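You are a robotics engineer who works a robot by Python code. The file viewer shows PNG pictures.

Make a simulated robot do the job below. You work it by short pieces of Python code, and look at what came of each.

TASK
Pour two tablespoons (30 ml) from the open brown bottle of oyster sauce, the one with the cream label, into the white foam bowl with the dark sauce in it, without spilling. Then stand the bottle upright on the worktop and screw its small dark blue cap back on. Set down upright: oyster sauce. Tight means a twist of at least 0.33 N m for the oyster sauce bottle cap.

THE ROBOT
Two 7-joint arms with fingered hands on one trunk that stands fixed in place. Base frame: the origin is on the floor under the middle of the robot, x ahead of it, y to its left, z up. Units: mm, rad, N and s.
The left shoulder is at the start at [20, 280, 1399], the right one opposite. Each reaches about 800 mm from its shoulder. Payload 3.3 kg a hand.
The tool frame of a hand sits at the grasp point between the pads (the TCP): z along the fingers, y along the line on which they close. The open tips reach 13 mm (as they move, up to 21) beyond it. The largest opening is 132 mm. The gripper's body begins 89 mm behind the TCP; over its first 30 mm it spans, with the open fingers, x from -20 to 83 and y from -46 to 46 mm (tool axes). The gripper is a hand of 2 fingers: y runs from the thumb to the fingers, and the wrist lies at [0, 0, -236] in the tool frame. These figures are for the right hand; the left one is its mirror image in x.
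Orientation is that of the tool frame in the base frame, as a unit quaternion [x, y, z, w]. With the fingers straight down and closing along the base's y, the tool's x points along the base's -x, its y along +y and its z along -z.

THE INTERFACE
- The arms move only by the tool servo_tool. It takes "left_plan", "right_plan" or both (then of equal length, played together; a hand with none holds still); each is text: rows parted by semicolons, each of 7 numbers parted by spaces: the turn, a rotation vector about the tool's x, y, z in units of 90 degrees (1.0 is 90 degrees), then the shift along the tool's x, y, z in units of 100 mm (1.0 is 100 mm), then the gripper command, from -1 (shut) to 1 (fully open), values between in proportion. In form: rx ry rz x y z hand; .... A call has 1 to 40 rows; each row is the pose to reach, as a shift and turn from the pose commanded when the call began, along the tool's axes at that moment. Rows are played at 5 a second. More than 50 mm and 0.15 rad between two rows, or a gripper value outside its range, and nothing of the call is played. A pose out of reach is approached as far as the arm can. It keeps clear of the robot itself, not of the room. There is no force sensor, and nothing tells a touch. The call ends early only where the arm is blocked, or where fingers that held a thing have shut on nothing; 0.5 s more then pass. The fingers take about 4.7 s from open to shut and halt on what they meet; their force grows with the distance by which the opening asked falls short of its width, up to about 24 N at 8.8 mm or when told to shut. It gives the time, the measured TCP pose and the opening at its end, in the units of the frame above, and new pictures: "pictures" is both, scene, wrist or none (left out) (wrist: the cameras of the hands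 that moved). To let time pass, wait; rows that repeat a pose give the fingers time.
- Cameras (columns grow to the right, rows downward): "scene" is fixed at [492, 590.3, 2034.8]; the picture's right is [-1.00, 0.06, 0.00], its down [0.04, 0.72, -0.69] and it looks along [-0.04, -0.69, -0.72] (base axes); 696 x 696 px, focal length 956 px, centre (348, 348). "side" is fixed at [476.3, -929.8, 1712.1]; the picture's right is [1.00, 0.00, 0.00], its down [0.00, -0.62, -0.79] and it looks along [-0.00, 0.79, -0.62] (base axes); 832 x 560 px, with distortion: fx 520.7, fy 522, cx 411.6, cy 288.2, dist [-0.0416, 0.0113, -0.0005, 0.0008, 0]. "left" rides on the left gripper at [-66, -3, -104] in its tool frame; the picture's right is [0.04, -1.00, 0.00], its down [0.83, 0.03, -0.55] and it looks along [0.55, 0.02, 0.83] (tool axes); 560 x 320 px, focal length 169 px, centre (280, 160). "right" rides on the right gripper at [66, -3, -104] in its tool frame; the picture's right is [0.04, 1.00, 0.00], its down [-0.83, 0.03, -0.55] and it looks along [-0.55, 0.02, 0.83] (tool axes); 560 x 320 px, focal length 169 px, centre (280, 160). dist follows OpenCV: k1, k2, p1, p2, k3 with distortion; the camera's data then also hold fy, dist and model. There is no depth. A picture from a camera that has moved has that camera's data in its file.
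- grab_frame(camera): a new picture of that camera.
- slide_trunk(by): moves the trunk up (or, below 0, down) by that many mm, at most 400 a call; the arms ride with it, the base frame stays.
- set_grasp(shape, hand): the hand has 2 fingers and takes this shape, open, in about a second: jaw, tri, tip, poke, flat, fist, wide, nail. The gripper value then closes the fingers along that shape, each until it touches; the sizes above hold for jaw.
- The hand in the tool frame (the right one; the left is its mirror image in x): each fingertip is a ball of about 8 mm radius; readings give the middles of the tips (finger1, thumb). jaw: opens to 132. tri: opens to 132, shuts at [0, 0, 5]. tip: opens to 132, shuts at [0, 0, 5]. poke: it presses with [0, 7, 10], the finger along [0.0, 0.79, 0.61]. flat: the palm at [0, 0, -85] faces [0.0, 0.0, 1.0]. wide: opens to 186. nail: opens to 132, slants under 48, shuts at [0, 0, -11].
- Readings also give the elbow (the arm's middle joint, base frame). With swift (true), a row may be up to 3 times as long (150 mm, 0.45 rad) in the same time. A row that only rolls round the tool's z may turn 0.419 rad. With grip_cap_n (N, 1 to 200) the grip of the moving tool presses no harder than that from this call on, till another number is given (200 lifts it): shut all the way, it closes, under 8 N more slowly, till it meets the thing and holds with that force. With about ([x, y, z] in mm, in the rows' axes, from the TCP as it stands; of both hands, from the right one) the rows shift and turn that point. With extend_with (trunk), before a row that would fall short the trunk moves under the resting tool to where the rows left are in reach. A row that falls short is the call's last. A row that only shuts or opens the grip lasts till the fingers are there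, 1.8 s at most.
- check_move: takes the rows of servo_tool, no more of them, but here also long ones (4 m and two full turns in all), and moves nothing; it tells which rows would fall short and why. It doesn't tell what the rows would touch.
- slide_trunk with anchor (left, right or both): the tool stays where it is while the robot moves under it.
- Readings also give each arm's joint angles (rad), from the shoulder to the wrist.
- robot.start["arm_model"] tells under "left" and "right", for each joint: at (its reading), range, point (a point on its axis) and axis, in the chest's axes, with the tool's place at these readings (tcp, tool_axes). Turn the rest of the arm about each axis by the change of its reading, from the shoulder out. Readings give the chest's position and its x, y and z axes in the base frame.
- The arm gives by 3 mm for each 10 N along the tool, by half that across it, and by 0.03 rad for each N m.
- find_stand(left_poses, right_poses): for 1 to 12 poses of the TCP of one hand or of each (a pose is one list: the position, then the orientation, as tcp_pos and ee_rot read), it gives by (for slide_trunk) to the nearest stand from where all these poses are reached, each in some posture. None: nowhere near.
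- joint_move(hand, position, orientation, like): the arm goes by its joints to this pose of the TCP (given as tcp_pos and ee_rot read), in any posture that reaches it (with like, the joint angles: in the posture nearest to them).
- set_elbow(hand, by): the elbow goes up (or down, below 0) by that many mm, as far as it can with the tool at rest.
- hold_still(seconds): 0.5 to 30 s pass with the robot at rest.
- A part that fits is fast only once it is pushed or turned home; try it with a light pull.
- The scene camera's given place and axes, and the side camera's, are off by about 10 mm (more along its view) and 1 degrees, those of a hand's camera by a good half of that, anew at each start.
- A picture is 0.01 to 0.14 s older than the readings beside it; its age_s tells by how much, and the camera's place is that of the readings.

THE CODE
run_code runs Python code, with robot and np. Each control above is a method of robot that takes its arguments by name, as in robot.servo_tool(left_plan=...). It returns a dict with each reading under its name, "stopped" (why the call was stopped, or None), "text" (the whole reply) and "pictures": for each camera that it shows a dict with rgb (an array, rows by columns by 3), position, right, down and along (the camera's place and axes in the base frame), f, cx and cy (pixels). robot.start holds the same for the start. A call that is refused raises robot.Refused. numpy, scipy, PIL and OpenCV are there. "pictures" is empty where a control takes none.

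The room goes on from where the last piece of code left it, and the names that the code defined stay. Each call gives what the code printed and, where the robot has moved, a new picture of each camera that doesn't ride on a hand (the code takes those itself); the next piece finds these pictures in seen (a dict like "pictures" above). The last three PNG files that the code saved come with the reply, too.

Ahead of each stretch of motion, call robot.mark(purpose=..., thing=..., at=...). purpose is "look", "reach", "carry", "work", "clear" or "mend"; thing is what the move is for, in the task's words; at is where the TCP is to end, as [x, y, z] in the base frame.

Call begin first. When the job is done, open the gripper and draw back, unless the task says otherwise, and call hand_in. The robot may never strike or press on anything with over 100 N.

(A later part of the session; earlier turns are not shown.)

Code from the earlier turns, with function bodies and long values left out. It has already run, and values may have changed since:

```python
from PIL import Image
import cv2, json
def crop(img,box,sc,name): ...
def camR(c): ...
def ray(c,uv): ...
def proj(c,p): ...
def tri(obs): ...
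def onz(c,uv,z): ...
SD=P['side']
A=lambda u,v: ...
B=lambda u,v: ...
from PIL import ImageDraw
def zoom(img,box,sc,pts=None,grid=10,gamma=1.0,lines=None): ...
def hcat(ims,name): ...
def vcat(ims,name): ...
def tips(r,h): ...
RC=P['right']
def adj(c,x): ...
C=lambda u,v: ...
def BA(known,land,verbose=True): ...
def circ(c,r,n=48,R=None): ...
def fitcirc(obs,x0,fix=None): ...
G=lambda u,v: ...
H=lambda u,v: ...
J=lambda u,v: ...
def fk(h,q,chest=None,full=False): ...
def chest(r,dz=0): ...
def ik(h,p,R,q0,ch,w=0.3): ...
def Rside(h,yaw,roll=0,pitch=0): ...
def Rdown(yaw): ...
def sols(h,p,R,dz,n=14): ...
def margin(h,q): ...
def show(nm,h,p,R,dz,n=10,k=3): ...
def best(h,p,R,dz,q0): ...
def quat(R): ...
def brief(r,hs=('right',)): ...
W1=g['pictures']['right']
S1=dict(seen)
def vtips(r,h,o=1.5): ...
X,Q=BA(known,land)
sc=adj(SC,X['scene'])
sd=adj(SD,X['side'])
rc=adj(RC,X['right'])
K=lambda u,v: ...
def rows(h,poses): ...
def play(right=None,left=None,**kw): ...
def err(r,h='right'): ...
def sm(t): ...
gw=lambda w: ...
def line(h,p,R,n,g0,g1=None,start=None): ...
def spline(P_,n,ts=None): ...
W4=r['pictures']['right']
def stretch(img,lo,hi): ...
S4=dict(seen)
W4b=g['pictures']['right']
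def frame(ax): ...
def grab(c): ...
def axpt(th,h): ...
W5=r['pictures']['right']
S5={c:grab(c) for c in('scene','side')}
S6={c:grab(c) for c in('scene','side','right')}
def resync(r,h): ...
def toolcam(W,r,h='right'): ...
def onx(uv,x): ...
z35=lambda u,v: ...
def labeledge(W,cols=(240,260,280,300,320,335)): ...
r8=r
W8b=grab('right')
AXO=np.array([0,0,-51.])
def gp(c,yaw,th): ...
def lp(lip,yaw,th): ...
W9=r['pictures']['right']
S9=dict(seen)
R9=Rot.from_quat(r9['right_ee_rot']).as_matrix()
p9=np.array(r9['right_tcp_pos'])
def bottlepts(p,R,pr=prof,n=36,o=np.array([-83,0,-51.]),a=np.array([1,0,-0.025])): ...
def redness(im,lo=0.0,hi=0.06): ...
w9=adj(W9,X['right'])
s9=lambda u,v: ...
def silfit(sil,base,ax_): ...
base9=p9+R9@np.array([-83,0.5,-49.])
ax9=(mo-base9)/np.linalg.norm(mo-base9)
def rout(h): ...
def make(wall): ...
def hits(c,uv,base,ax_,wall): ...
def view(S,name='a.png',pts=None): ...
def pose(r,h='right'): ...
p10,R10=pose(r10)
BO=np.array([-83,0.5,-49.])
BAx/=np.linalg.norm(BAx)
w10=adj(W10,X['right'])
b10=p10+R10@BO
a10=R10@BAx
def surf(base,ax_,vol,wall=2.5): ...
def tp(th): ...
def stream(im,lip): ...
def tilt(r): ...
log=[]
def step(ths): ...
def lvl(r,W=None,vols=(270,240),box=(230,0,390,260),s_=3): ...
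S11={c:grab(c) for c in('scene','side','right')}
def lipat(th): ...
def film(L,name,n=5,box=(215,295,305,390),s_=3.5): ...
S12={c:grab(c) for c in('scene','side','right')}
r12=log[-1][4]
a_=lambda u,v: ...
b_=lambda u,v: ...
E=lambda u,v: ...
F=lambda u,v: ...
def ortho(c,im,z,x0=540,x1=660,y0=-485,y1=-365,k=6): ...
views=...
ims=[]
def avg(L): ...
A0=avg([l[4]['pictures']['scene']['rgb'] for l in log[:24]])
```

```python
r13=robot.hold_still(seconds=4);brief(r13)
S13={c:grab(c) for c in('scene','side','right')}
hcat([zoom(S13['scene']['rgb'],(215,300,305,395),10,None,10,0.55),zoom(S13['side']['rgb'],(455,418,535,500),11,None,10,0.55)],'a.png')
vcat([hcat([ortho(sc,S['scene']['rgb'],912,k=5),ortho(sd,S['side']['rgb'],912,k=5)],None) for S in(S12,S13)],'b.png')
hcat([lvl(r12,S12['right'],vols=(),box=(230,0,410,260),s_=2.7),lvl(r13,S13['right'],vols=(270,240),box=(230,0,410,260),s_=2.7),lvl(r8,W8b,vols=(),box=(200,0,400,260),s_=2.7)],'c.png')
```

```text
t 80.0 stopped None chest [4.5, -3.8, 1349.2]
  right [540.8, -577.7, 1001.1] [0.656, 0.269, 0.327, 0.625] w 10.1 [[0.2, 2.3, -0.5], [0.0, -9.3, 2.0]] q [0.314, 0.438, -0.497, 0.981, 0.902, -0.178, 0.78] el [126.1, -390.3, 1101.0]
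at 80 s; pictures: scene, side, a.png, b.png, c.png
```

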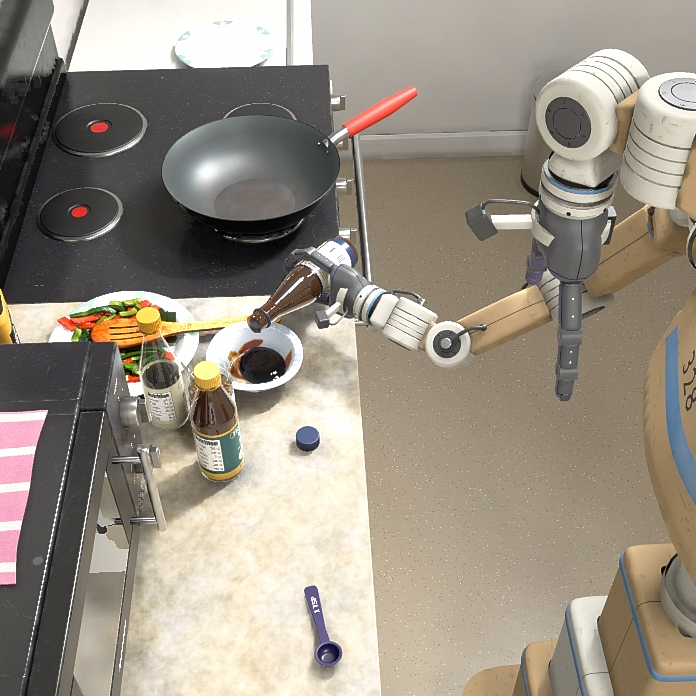

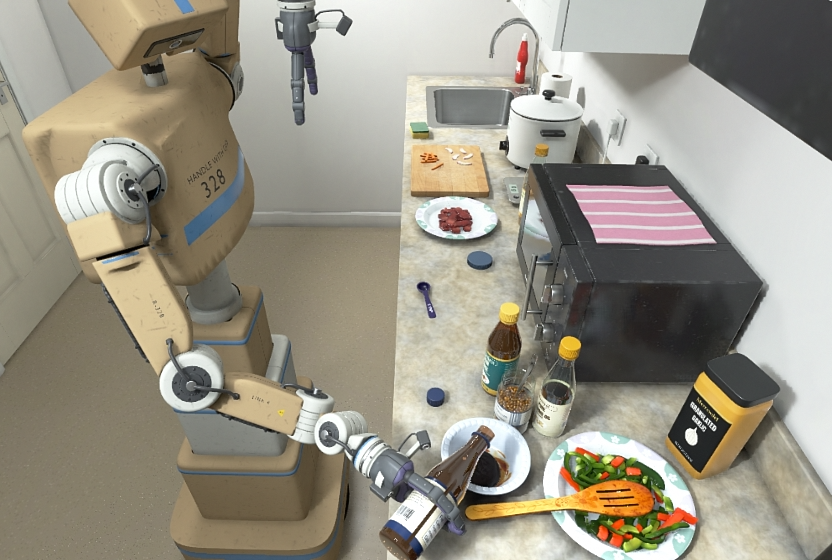

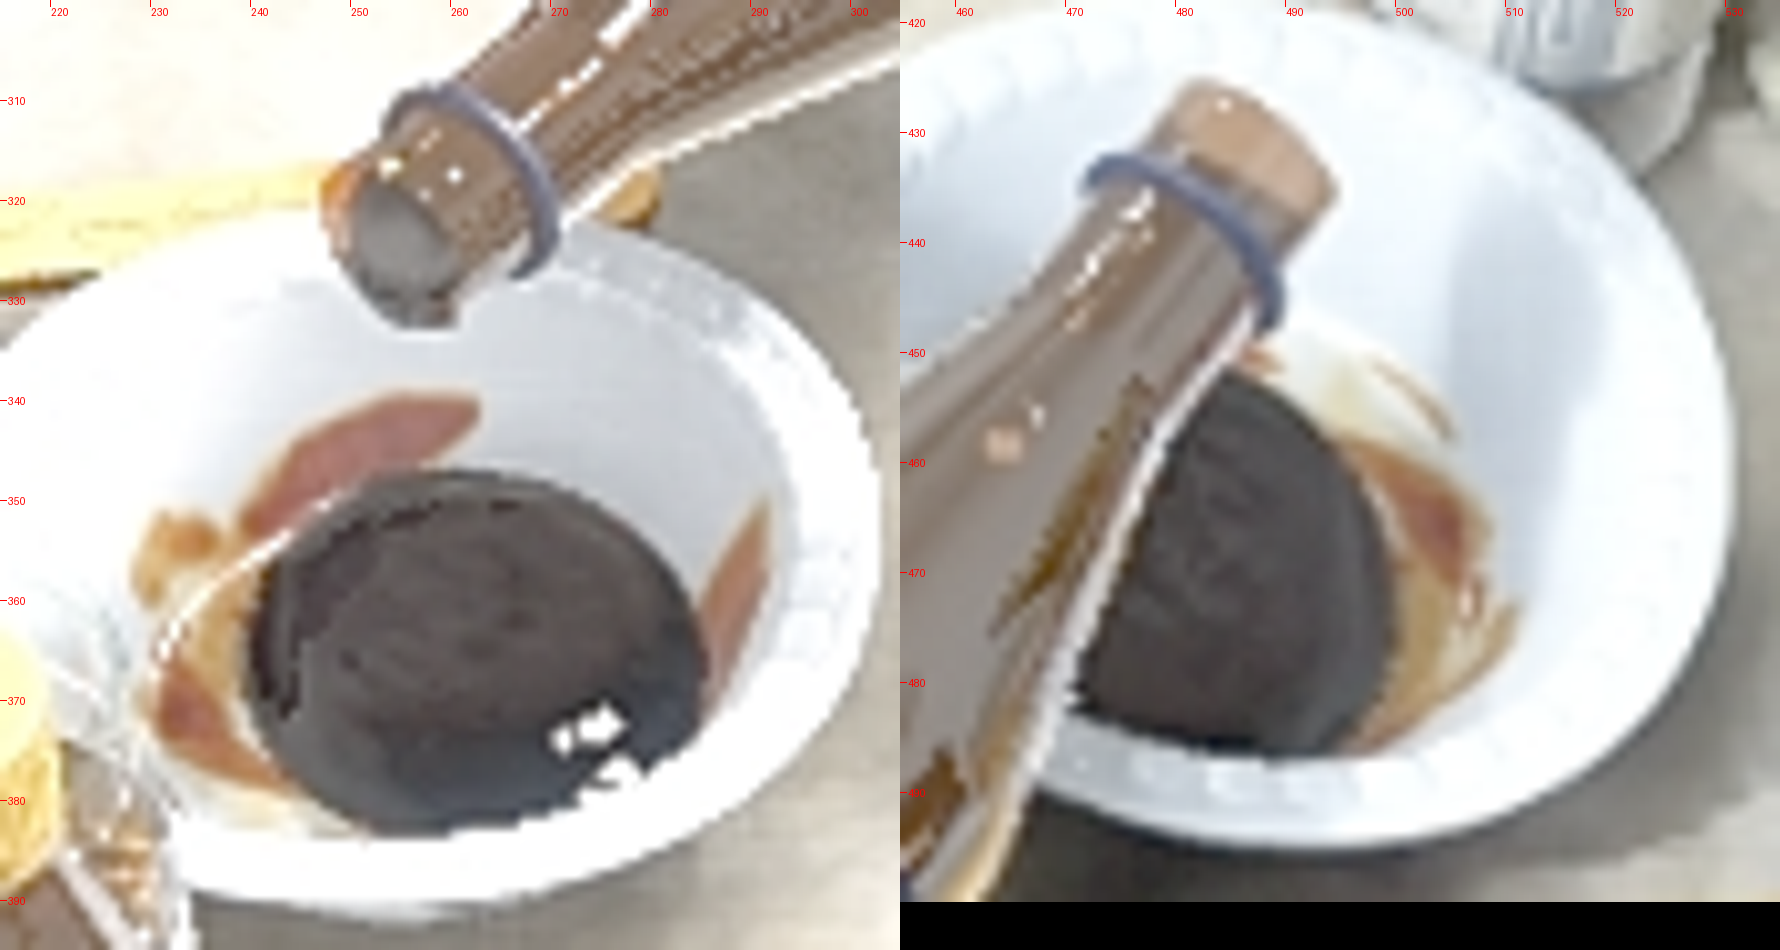

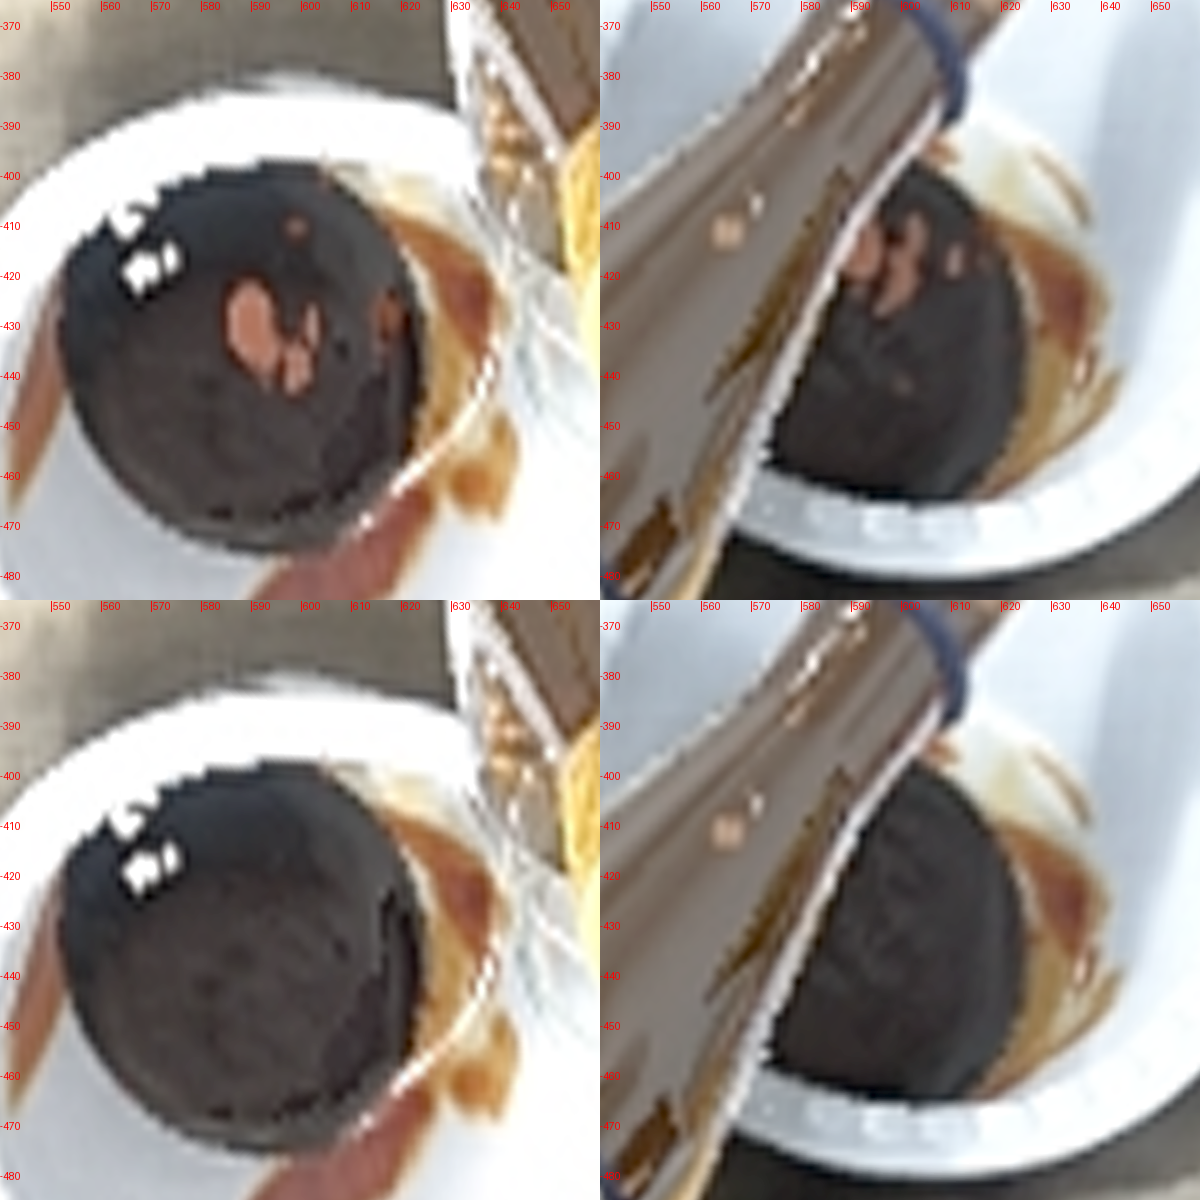

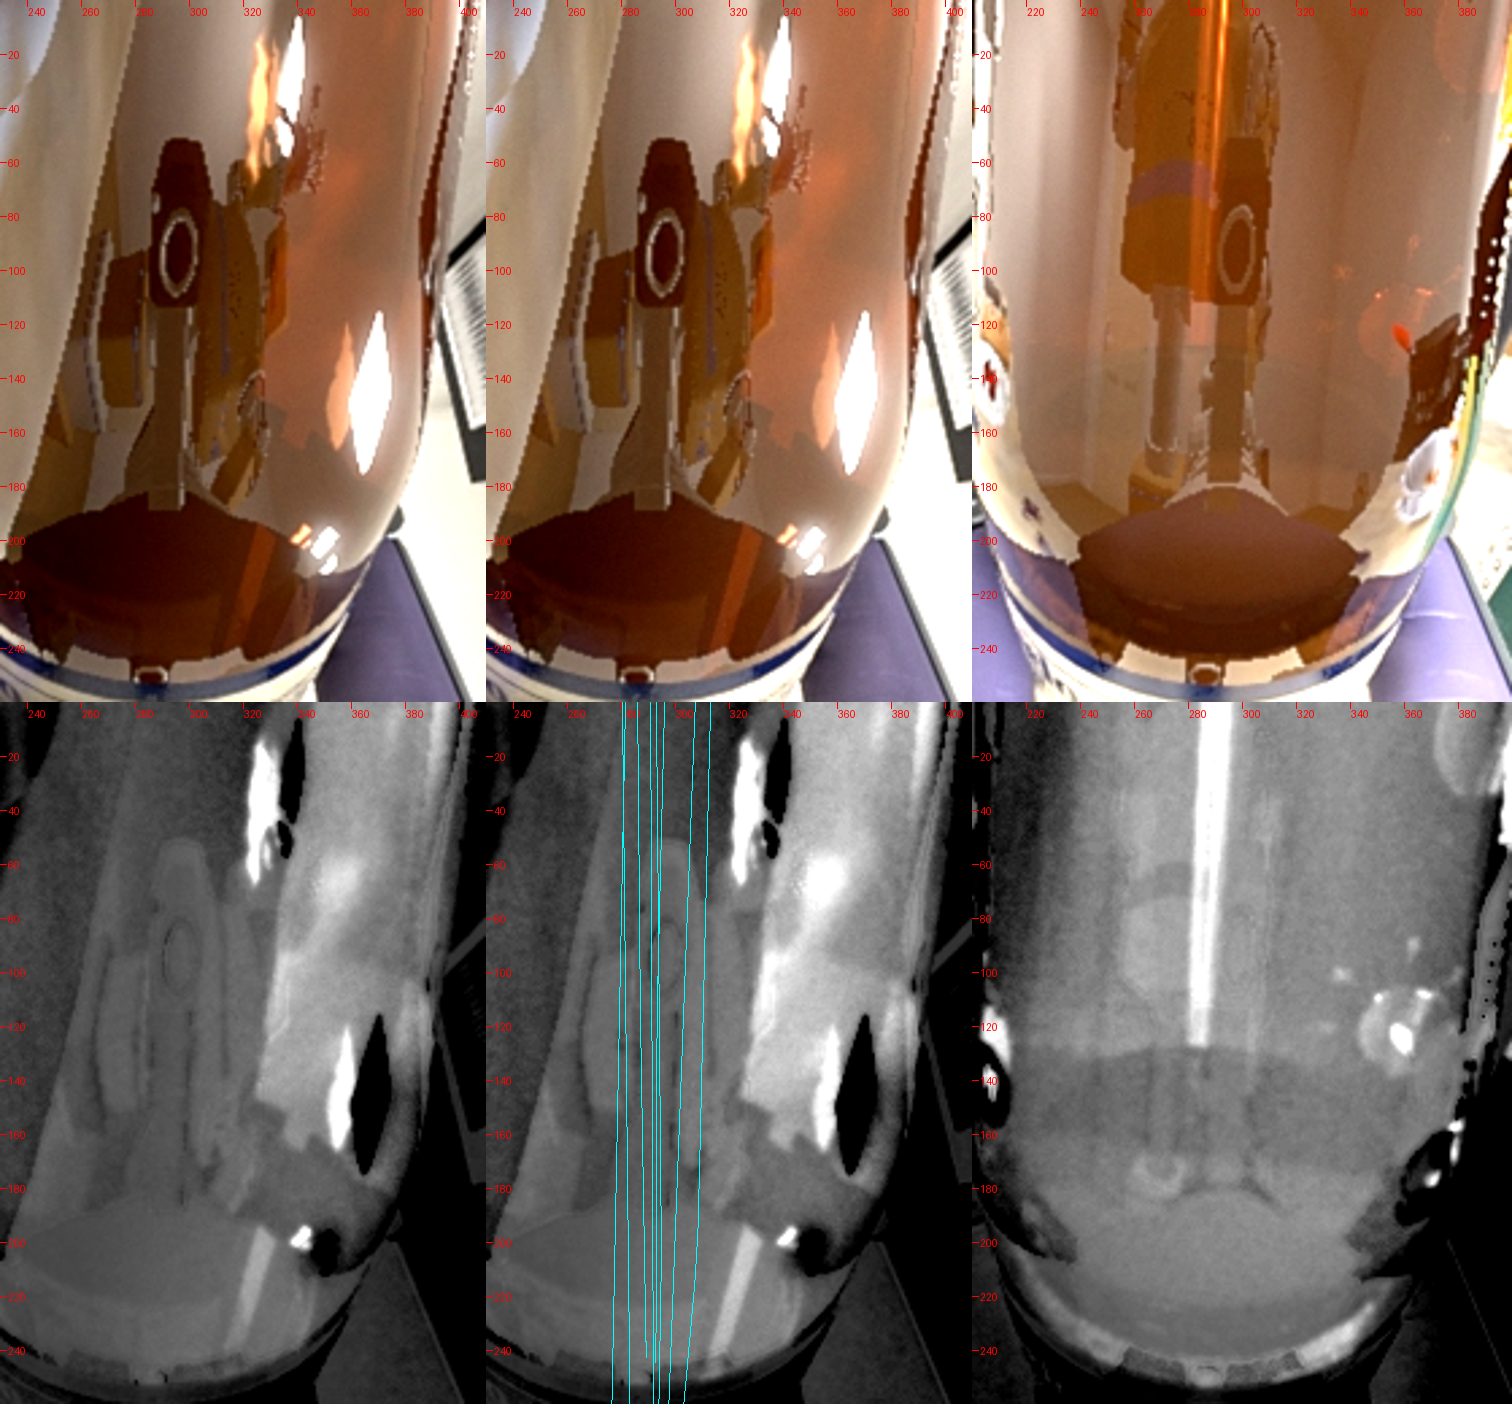

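```python
cA=np.array([500,-535,1025.]);q_=tp(75);cB=q_[0]+q_[1]@AXO
def tq(th):
    if th>=75: return tp(th)
    if th>=40: return gp(cA+(cB-cA)*(th-40)/35,-40,th)
    return gp(cA+np.array([10,14,22])*(40-th)/30,-40+10*(40-th)/30,th)
path=[tq(84.6-(84.6-10)*sm(i/17)) for i in range(1,18)]
print([round(bottlepts(p,R)[:,2].min()) for p,R,_ in path])
robot.mark(purpose='work',thing='pour oyster sauce: tip back and check the amount',at=path[-1][0].tolist())
r=play(right=path,pictures='both');brief(r);S14a=r['pictures']
r14=robot.hold_still(seconds=4)
S14={c:grab(c) for c in('scene','side','right')};print(labeledge(S14['right']))
hcat([zoom(S14['scene']['rgb'],(200,215,350,400),5,None,10,0.6),zoom(S14['side']['rgb'],(400,385,540,530),6.5,None,10,0.6)],'a.png')
zoom(S14['right']['rgb'],(0,0,560,320),2.5,None,20,0.7).save('b.png')
hcat([lvl(r,S14a['right'],vols=(),box=(200,0,400,260),s_=2.7),lvl(r14,S14['right'],vols=(270,240),box=(200,0,400,260),s_=2.7)],'c.png')
```

```text
[960, 953, 944, 939, 938, 938, 939, 940, 942, 944, 946, 949, 952, 955, 958, 960, 960]
t 83.7 stopped None chest [4.3, -3.8, 1349.3]
  right [553.0, -549.8, 1047.6] [0.697, -0.122, 0.664, 0.241] w 10.1 [[0.2, 2.3, -0.5], [0.0, -9.3, 2.0]] q [0.147, 0.398, -0.115, 1.365, 0.539, -0.136, 1.792] el [87.8, -390.5, 1085.9]
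[248.89, 239.22, 261.25, 261.39, 257.43, 250.68]
at 90 s; pictures: scene, side, a.png, b.png, c.png
```

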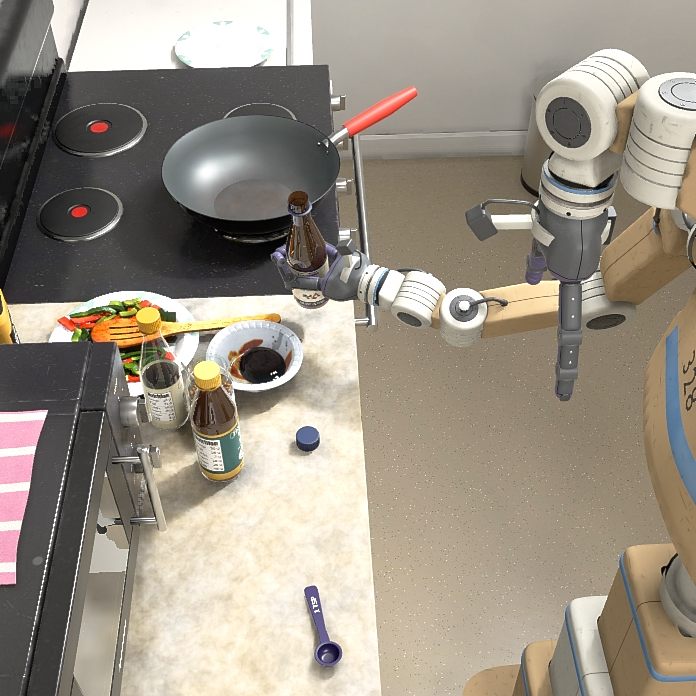

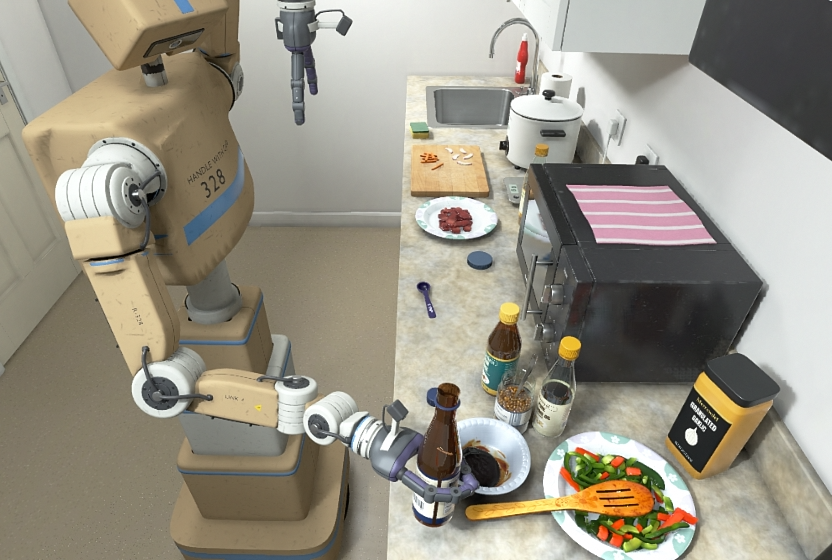

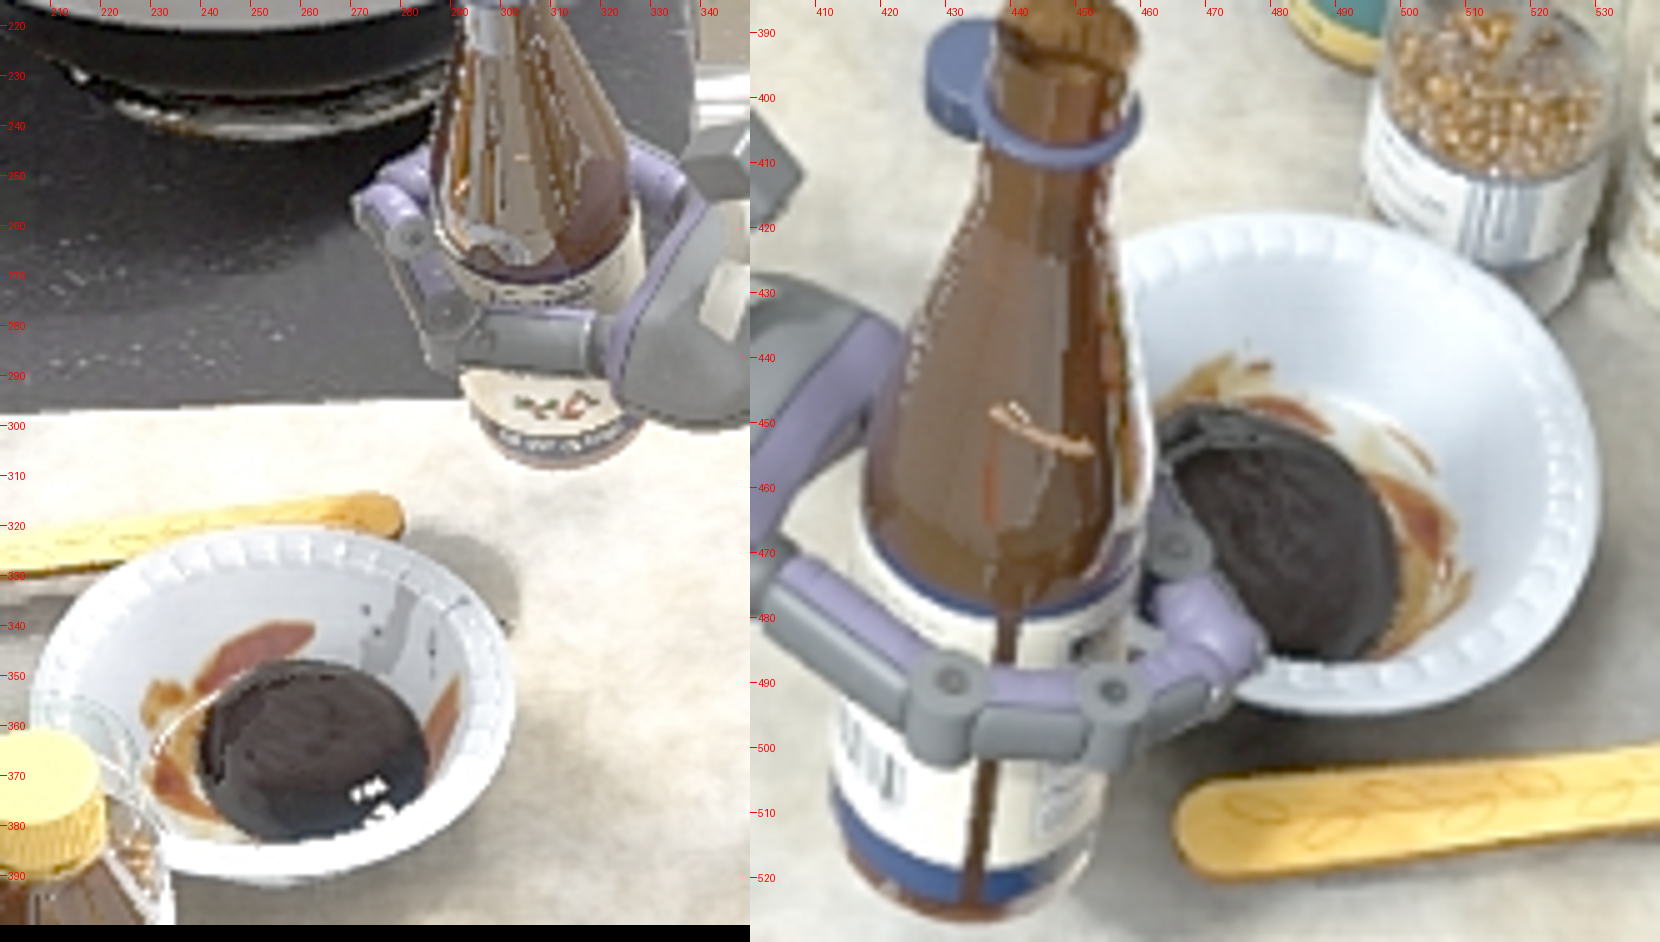

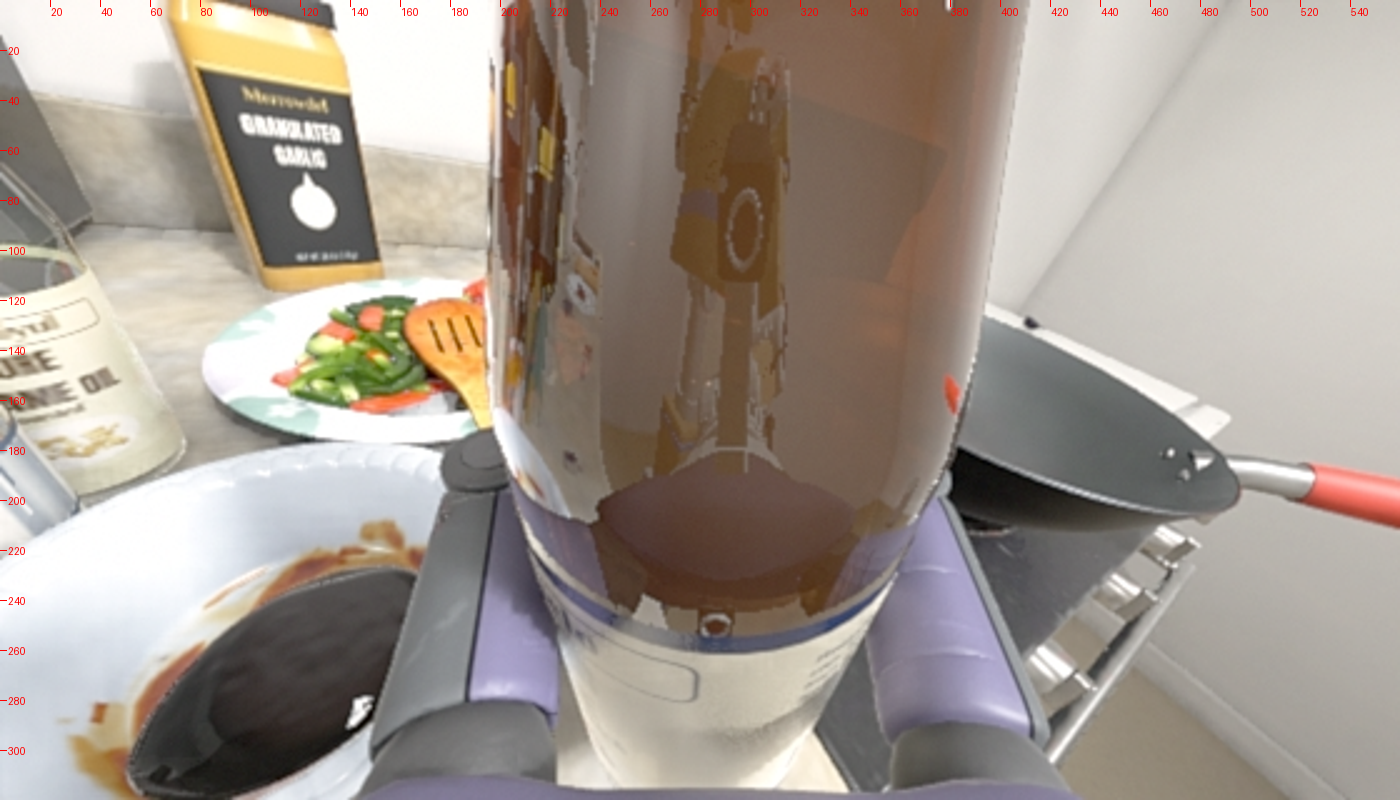

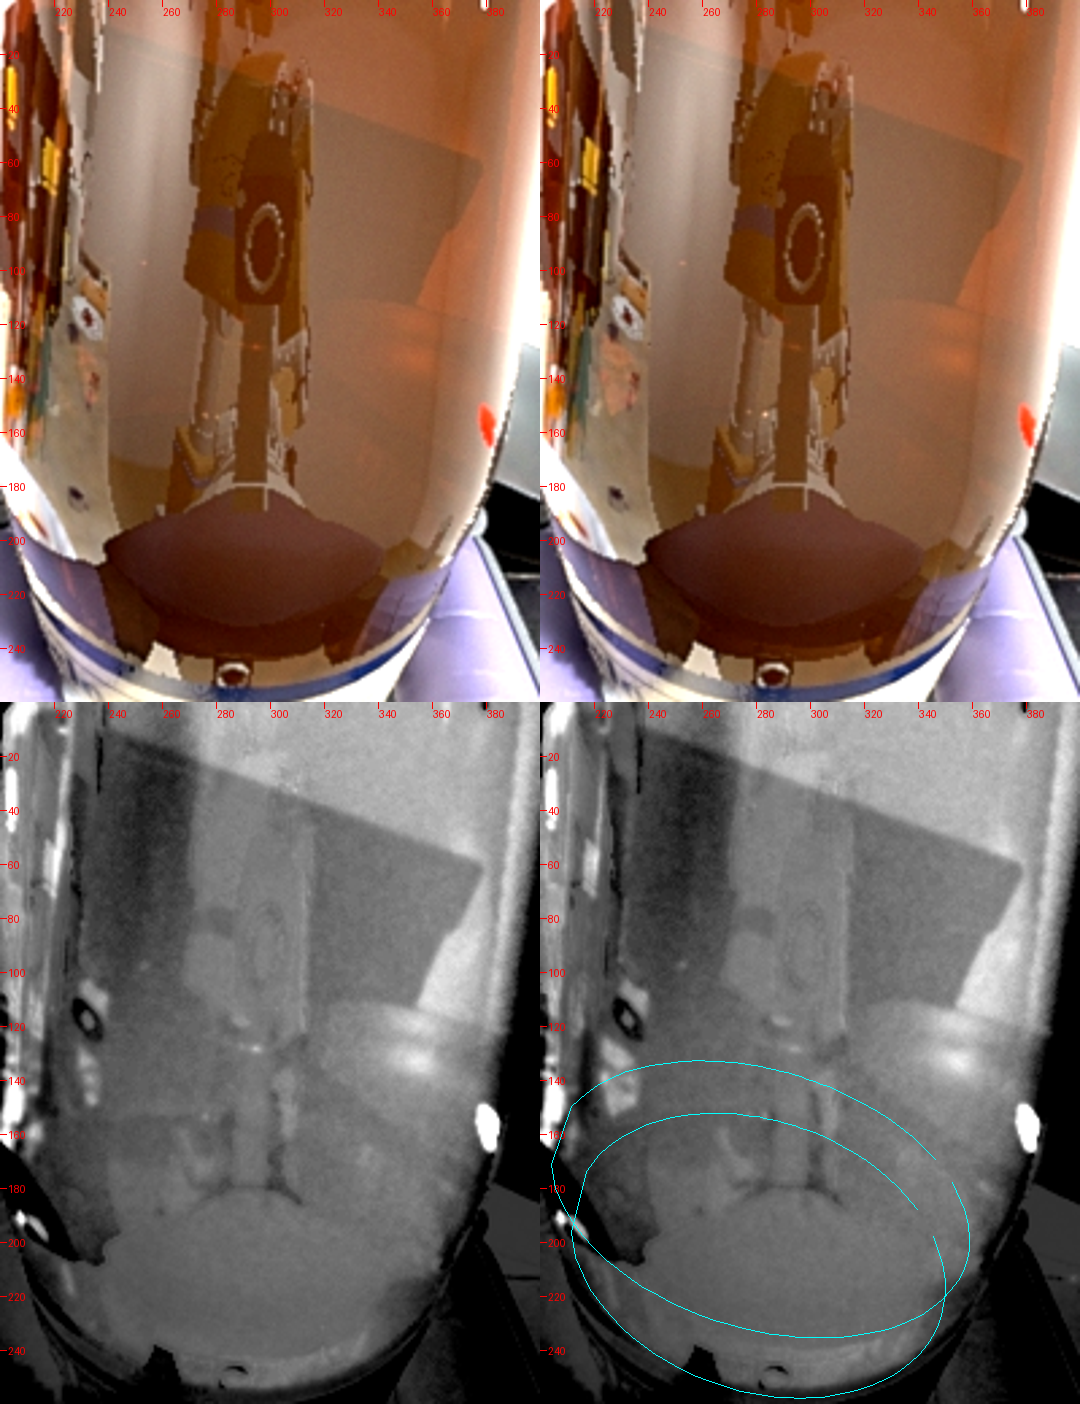

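```python
w14=adj(S14['right'],X['right']);print(w14['position'])
hcat([ortho(sc,S14['scene']['rgb'],912,k=5),ortho(sd,S14['side']['rgb'],912,k=5),ortho(w14,S14['right']['rgb'],912,k=5)],'a.png')
hcat([zoom(stretch(S14['right']['rgb'],0,130),(40,205,180,320),7),zoom(stretch(S14['side']['rgb'],0,90),(455,438,510,492),14,None,5)],'b.png')
p14,R14=pose(r14);b14=p14+R14@BO;a14=R14@BAx
hcat([zoom(stretch(S14['side']['rgb'],0,130),(410,425,466,525),9,None,10),zoom(redness(S14['side']['rgb'],0,0.06),(410,425,466,525),9,None,10,lines=[proj(sd,surf(b14,a14,v)) for v in (270,240)]),zoom(redness(avg([S14['right']['rgb'],S14a['right']['rgb']]),0.0,0.04),(220,100,380,260),4)],'c.png')
p8,R8=pose(r8);b8=p8+R8@BO;a8=R8@BAx;w8=adj(W8b,X['right'])
def loc(q,p,R): q=R.T@(q-p)-BO;h=q@BAx;return np.r_[h,(q-h*BAx)[1:]].round(1)
print('before upright',[loc(hits(w8,uv,b8,a8,2.5)[1],p8,R8) for uv in [(225,133),(255,131),(283,127.5),(310,131),(340,136)]])
print('label top',[loc(hits(w10,uv,b10,a10,0)[1],p10,R10) for uv in [(302,140),(330,147),(370,178)]])
print('41deg',[loc(hits(w9,uv,base9,ax9,2.5)[1],p9,R9) for uv in [(235,93),(249.5,102.5),(262,115),(270,119.5),(287.5,133)]])
print('now',[loc(hits(sd,(400+(u-750)/6.5,385+v/6.5),b14,a14,2.5)[1],p14,R14) for u,v in [(995,412),(1040,438),(1088,450),(990,524)]],loc(hits(w14,(283,153),b14,a14,2.5)[1],p14,R14))
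```

```text
[ 469.84 -482.61 1111.41]
before upright [array([118.2, -26.1,  10.9]), array([113.3, -15.6,  23.8]), array([113.5,  -1.9,  28.4]), array([113.1,  11.7,  25.9]), array([115.7,  23.5,  16.1])]
label top [array([105. ,   8.8,  29.7]), array([105.8,  22. ,  21.8]), array([107.4,  30.8,  -2.9])]
41deg [array([132.6, -20.7,  13.9]), array([127.3, -16.6,  20.4]), array([120.2, -12. ,  25.3]), array([117.4,  -8.3,  27.1]), array([109.7,   0.8,  28.4])]
now [array([102.8, -25.2, -13.3]), array([ 98. , -28.3,  -3. ]), array([102.5, -27. ,   9.1]), array([ 67.6, -26.2, -11.2])] [98.  -0.1 28.4]
at 90 s; pictures: a.png, b.png, c.png
```

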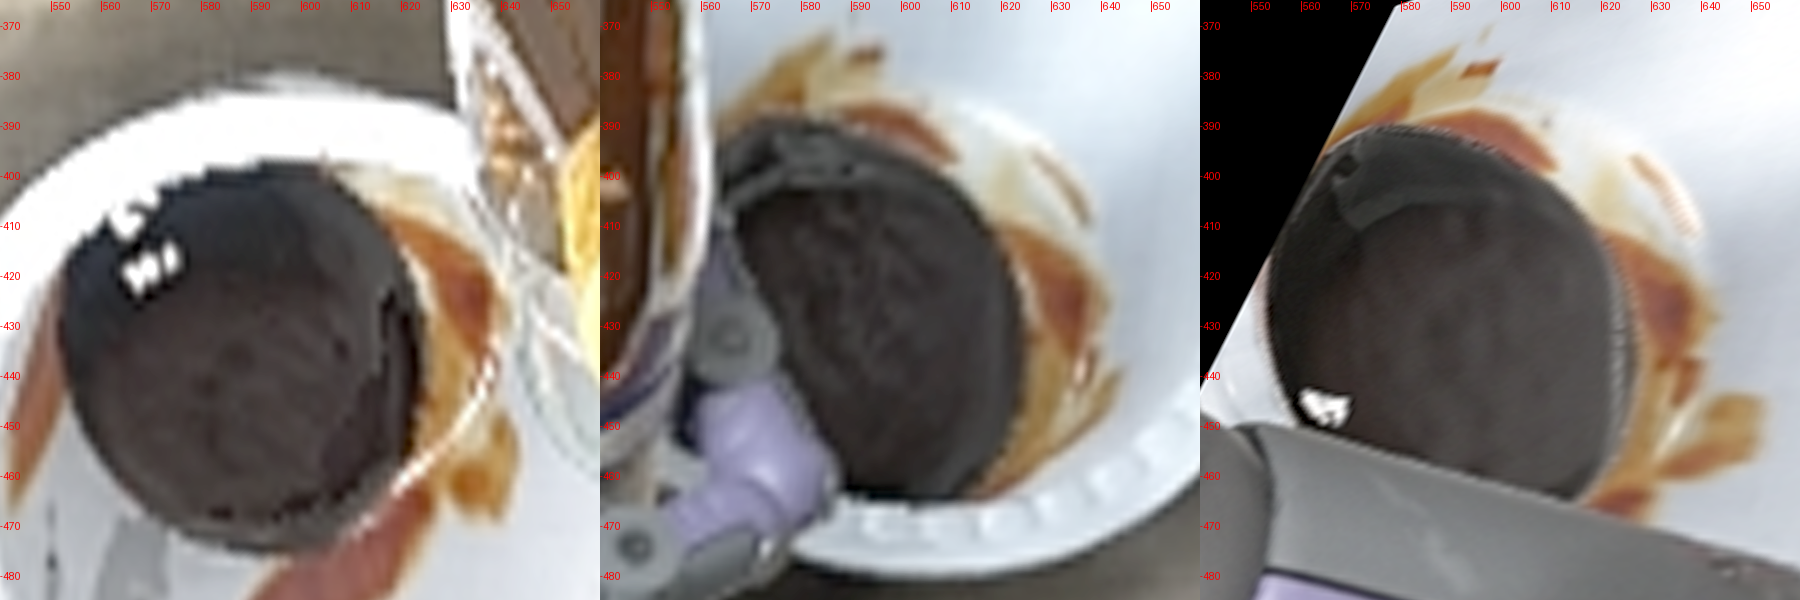

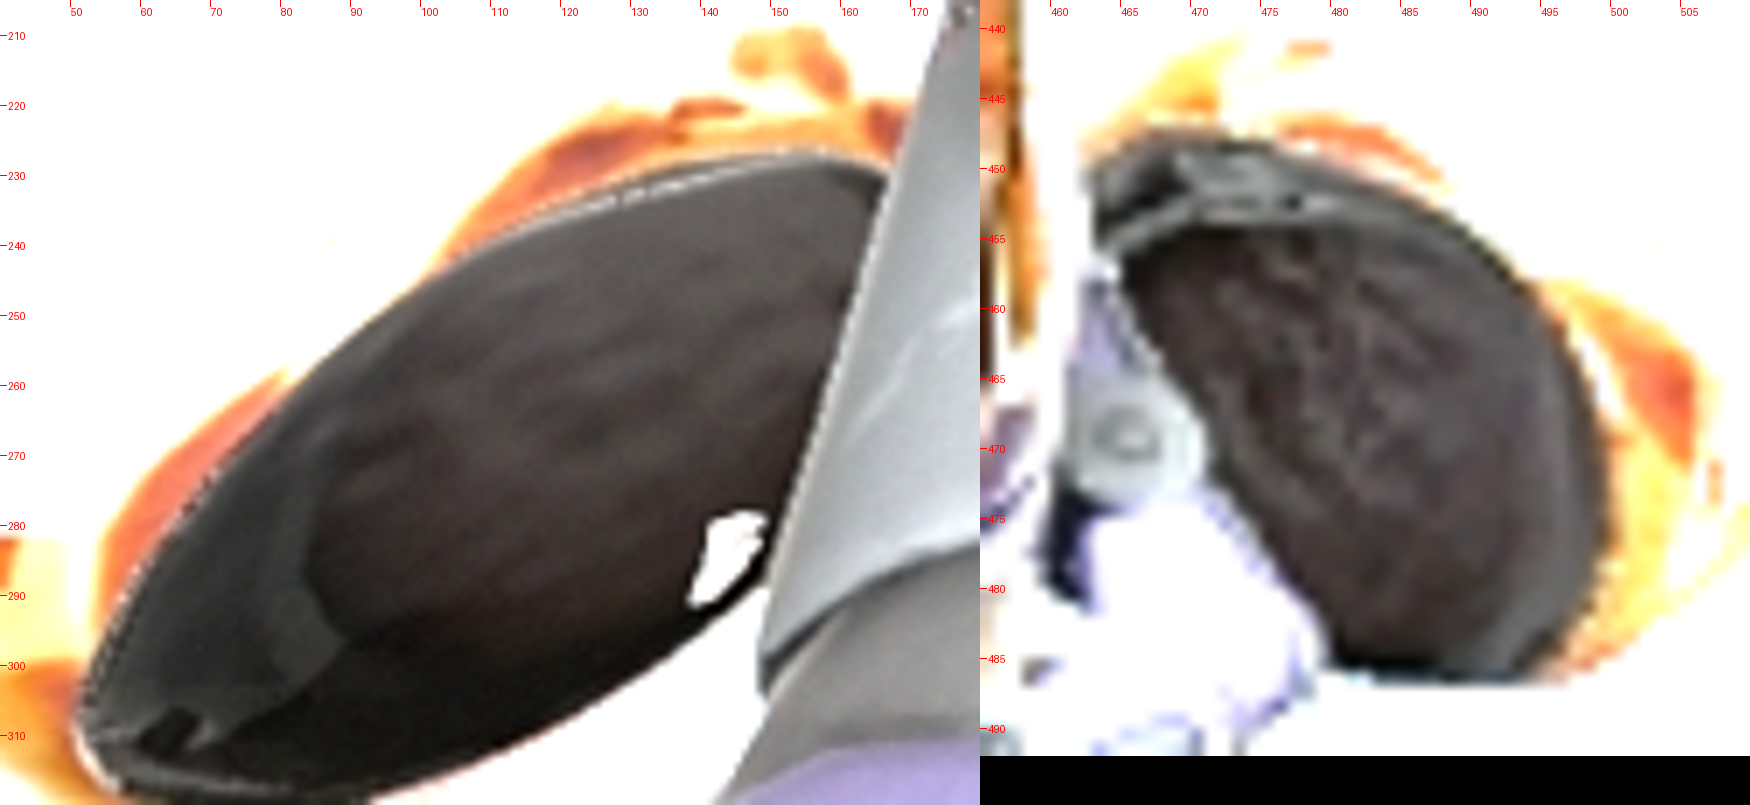

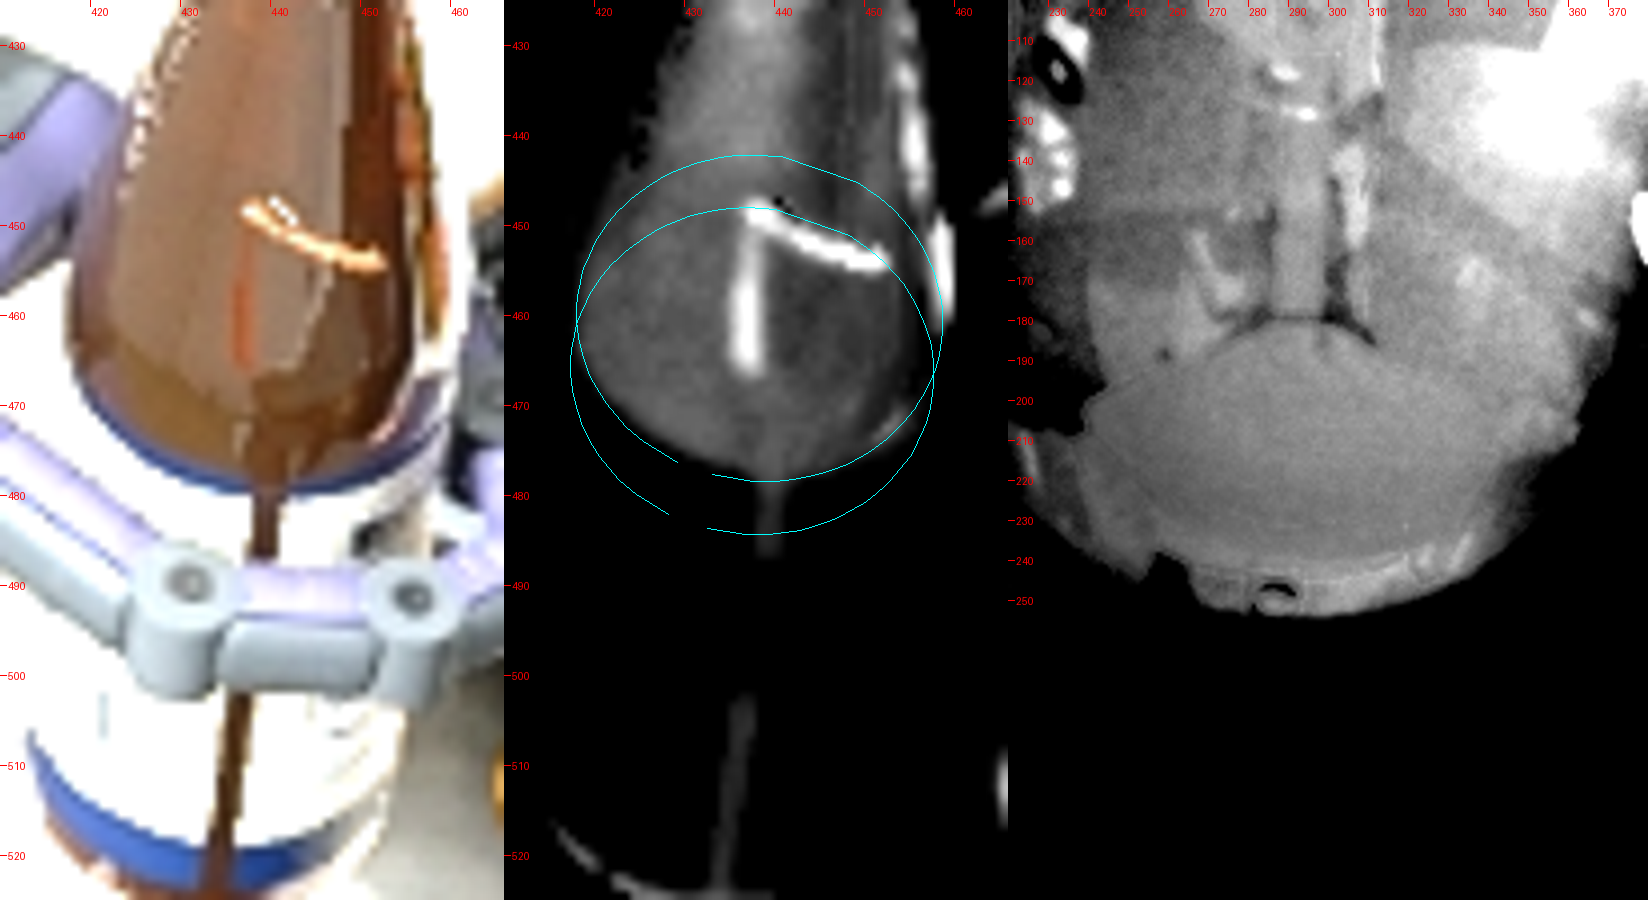

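```python
G=lambda u,v:(rc,C(u,v))
rim=[E(88,360),E(130,232),E(200,162),E(500,80),E(865,370),E(800,520),E(700,595),E(480,648),E(340,637),
F(87,1030),F(150,875),F(400,778),F(600,828),F(740,935),F(808,1120),F(740,1305),F(500,1399),F(300,1350),F(150,1215),G(371,350),G(487,260),G(602,350),G(500,438)]
print('rim',fitcirc(rim,[595,-425,955,75]))
def samp(c,im,q):
    uv=proj(c,q.reshape(-1,3)).astype(np.float32)-0.5
    return cv2.remap(np.ascontiguousarray(im).astype(np.float32),uv[:,0].reshape(q.shape[:-1]),uv[:,1].reshape(q.shape[:-1]),cv2.INTER_CUBIC)
def ncc(a,b):
    a=a-a.mean();b=b-b.mean();return float((a*b).sum()/np.sqrt((a*a).sum()*(b*b).sum()))
def patch(x,y,z,w,h=None):
    h=h or w;xs,ys=np.meshgrid(np.arange(x-w,x+w,.5),np.arange(y-h,y+h,.5));return np.dstack([xs,ys,np.full(xs.shape,z)])
from scipy.optimize import minimize
from scipy.ndimage import gaussian_filter
zs=np.arange(906,930,0.2)
for x,y in((612,-422),(615,-412),(622,-435)):
    sco=[ncc(samp(sc,A0[...,2],patch(x,y,z,7)),samp(sd,S9['side']['rgb'][...,2],patch(x,y,z,7))) for z in zs];print('floor',x,y,zs[np.argmax(sco)].round(1),round(max(sco),2))
dS={c:S12[c]['rgb'][...,0].astype(float)-S13[c]['rgb'][...,0] for c in('scene','side')}
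for x,y,w_ in((598,-429,5),(601,-419,4),(596,-424,8)):
    sco=[ncc(samp(sc,dS['scene'],patch(x,y,z,w_,8)),samp(sd,dS['side'],patch(x,y,z,w_,8))) for z in zs];print('foam',x,y,zs[np.argmax(sco)].round(1),round(max(sco),2))
def shifted(c,d_): c=dict(c);c['position']=c['position']+np.r_[d_,0];return c
q=patch(600,-391,912,10,4);q2=patch(633,-420,912,4,12)
o=minimize(lambda d_:-ncc(samp(shifted(w14,d_),S14['right']['rgb'][...,1],q),samp(sd,S14['side']['rgb'][...,1],q))-ncc(samp(shifted(w14,d_),S14['right']['rgb'][...,1],q2),samp(sd,S14['side']['rgb'][...,1],q2)),[0,0],method='Nelder-Mead',options={'initial_simplex':[[0,0],[-1,0],[0,1]]});print(o.x,o.fun)
w14s=shifted(w14,o.x)
Asc=avg([S13['scene']['rgb'],S14['scene']['rgb'],S14a['scene']['rgb'],seen['scene']['rgb']])[...,0];Asd=avg([S14['side']['rgb'],seen['side']['rgb']])[...,0];Aw=avg([S14['right']['rgb'],S14a['right']['rgb']])[...,0]
hp=lambda a:gaussian_filter(a,1)-gaussian_filter(a,7)
zz=np.arange(916,927,0.25)
for y in (-416,-424,-432,-440):
    row=[]
    for x in (582,590,598,605):
        sco=[]
        for z in zz:
            q=patch(x,y,z,6,7);a,b,c=hp(samp(sc,Asc,q)),hp(samp(sd,Asd,q)),hp(samp(w14s,Aw,q));sco.append((ncc(a,b)+ncc(a,c)+ncc(b,c))/3)
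        row.append('%.1f(%.2f)'%(zz[np.argmax(sco)],max(sco)))
    print(y,row)
# wall: cone through the stains
def wallpatch(r0,k,a0,a1,z0,z1,cx=597.5,cy=-425):
    a,z=np.meshgrid(np.radians(np.arange(a0,a1,.7)),np.arange(z0,z1,.5));rr=r0+k*(z-920);return np.dstack([cx+rr*np.cos(a),cy+rr*np.sin(a),z])
def f(x):
    q=wallpatch(x[0],x[1],-97,-25,916,934);a=samp(sc,A0[...,2],q)
    return -sum(ncc(a,samp(c,im[...,2],q)) for c,im in[(w9,W9['rgb']),(adj(W4b,X['right']),W4b['rgb']),(rc,RC['rgb'])])/3
o=minimize(f,[44,0.5],method='Nelder-Mead');print('wall',o.x,o.fun)
print('dot on wall',tri([(sd,proj(sd,[593,-375.5,912])),(w14s,proj(w14,[596,-378.5,912]))]))
```

```text
rim (array([ 598.5, -425.2,  949.5,   75.9]), array([-1.1,  1.5,  2.2, -0.5,  0.3,  2.2,  2. , -0.2, -0.5,  0.7,  1.6, -1.2, -2.6, -1. , -0.4,  1.2,  0.2, -0.9, -1.9, -1.3, -1.7,  0. ,  1.5]))
floor 612 -422 911.6 0.97
floor 615 -412 911.6 0.98
floor 622 -435 911.6 0.99
foam 598 -429 923.8 0.82
foam 601 -419 923.8 0.92
foam 596 -424 923.6 0.76
[0.72 1.1 ] -1.9368925094604492
-416 ['920.5(0.47)', '920.0(0.41)', '920.8(0.35)', '920.5(0.42)']
-424 ['920.0(0.43)', '920.2(0.32)', '920.0(0.39)', '920.0(0.41)']
-432 ['923.8(0.51)', '920.2(0.22)', '919.5(0.27)', '919.2(0.27)']
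-440 ['926.8(0.62)', '920.0(0.38)', '918.8(0.36)', '918.5(0.16)']
wall [48.23  0.8 ] -0.8841479420661926
dot on wall (array([ 591.7, -381.4,  920.1]), [0.2, 0.2])
at 90 s; pictures: none, as the robot has not moved
```

```python
def tex(c,im,z,k=8):
    xs,ys=np.meshgrid(np.arange(555,625,1/k),np.arange(-398,-468,-1/k));q=np.dstack([xs,ys,np.full(xs.shape,z)])
    a=samp(c,im,q);m=(a<np.median(a[200:360,200:360])*1.8).astype(float)
    b=(a-gaussian_filter(a*m,6*k)/np.maximum(gaussian_filter(m,6*k),1e-3));b=b/b[150:400,200:400].std()
    I=Image.fromarray((128+40*b).clip(0,255).astype(np.uint8)).convert('RGB');d_=ImageDraw.Draw(I)
    for x in range(560,625,10):
        for y in range(-400,-468,-10): d_.ellipse([(x-555)*k-1,(-398-y)*k-1,(x-555)*k+1,(-398-y)*k+1],fill=(255,0,0))
    return I
vcat([hcat([tex(sc,Asc,z),tex(sd,Asd,z),tex(w14s,Aw,z)],None) for z in(920,923.5)],'a.png')
```

```text
at 90 s; pictures: a.png
```

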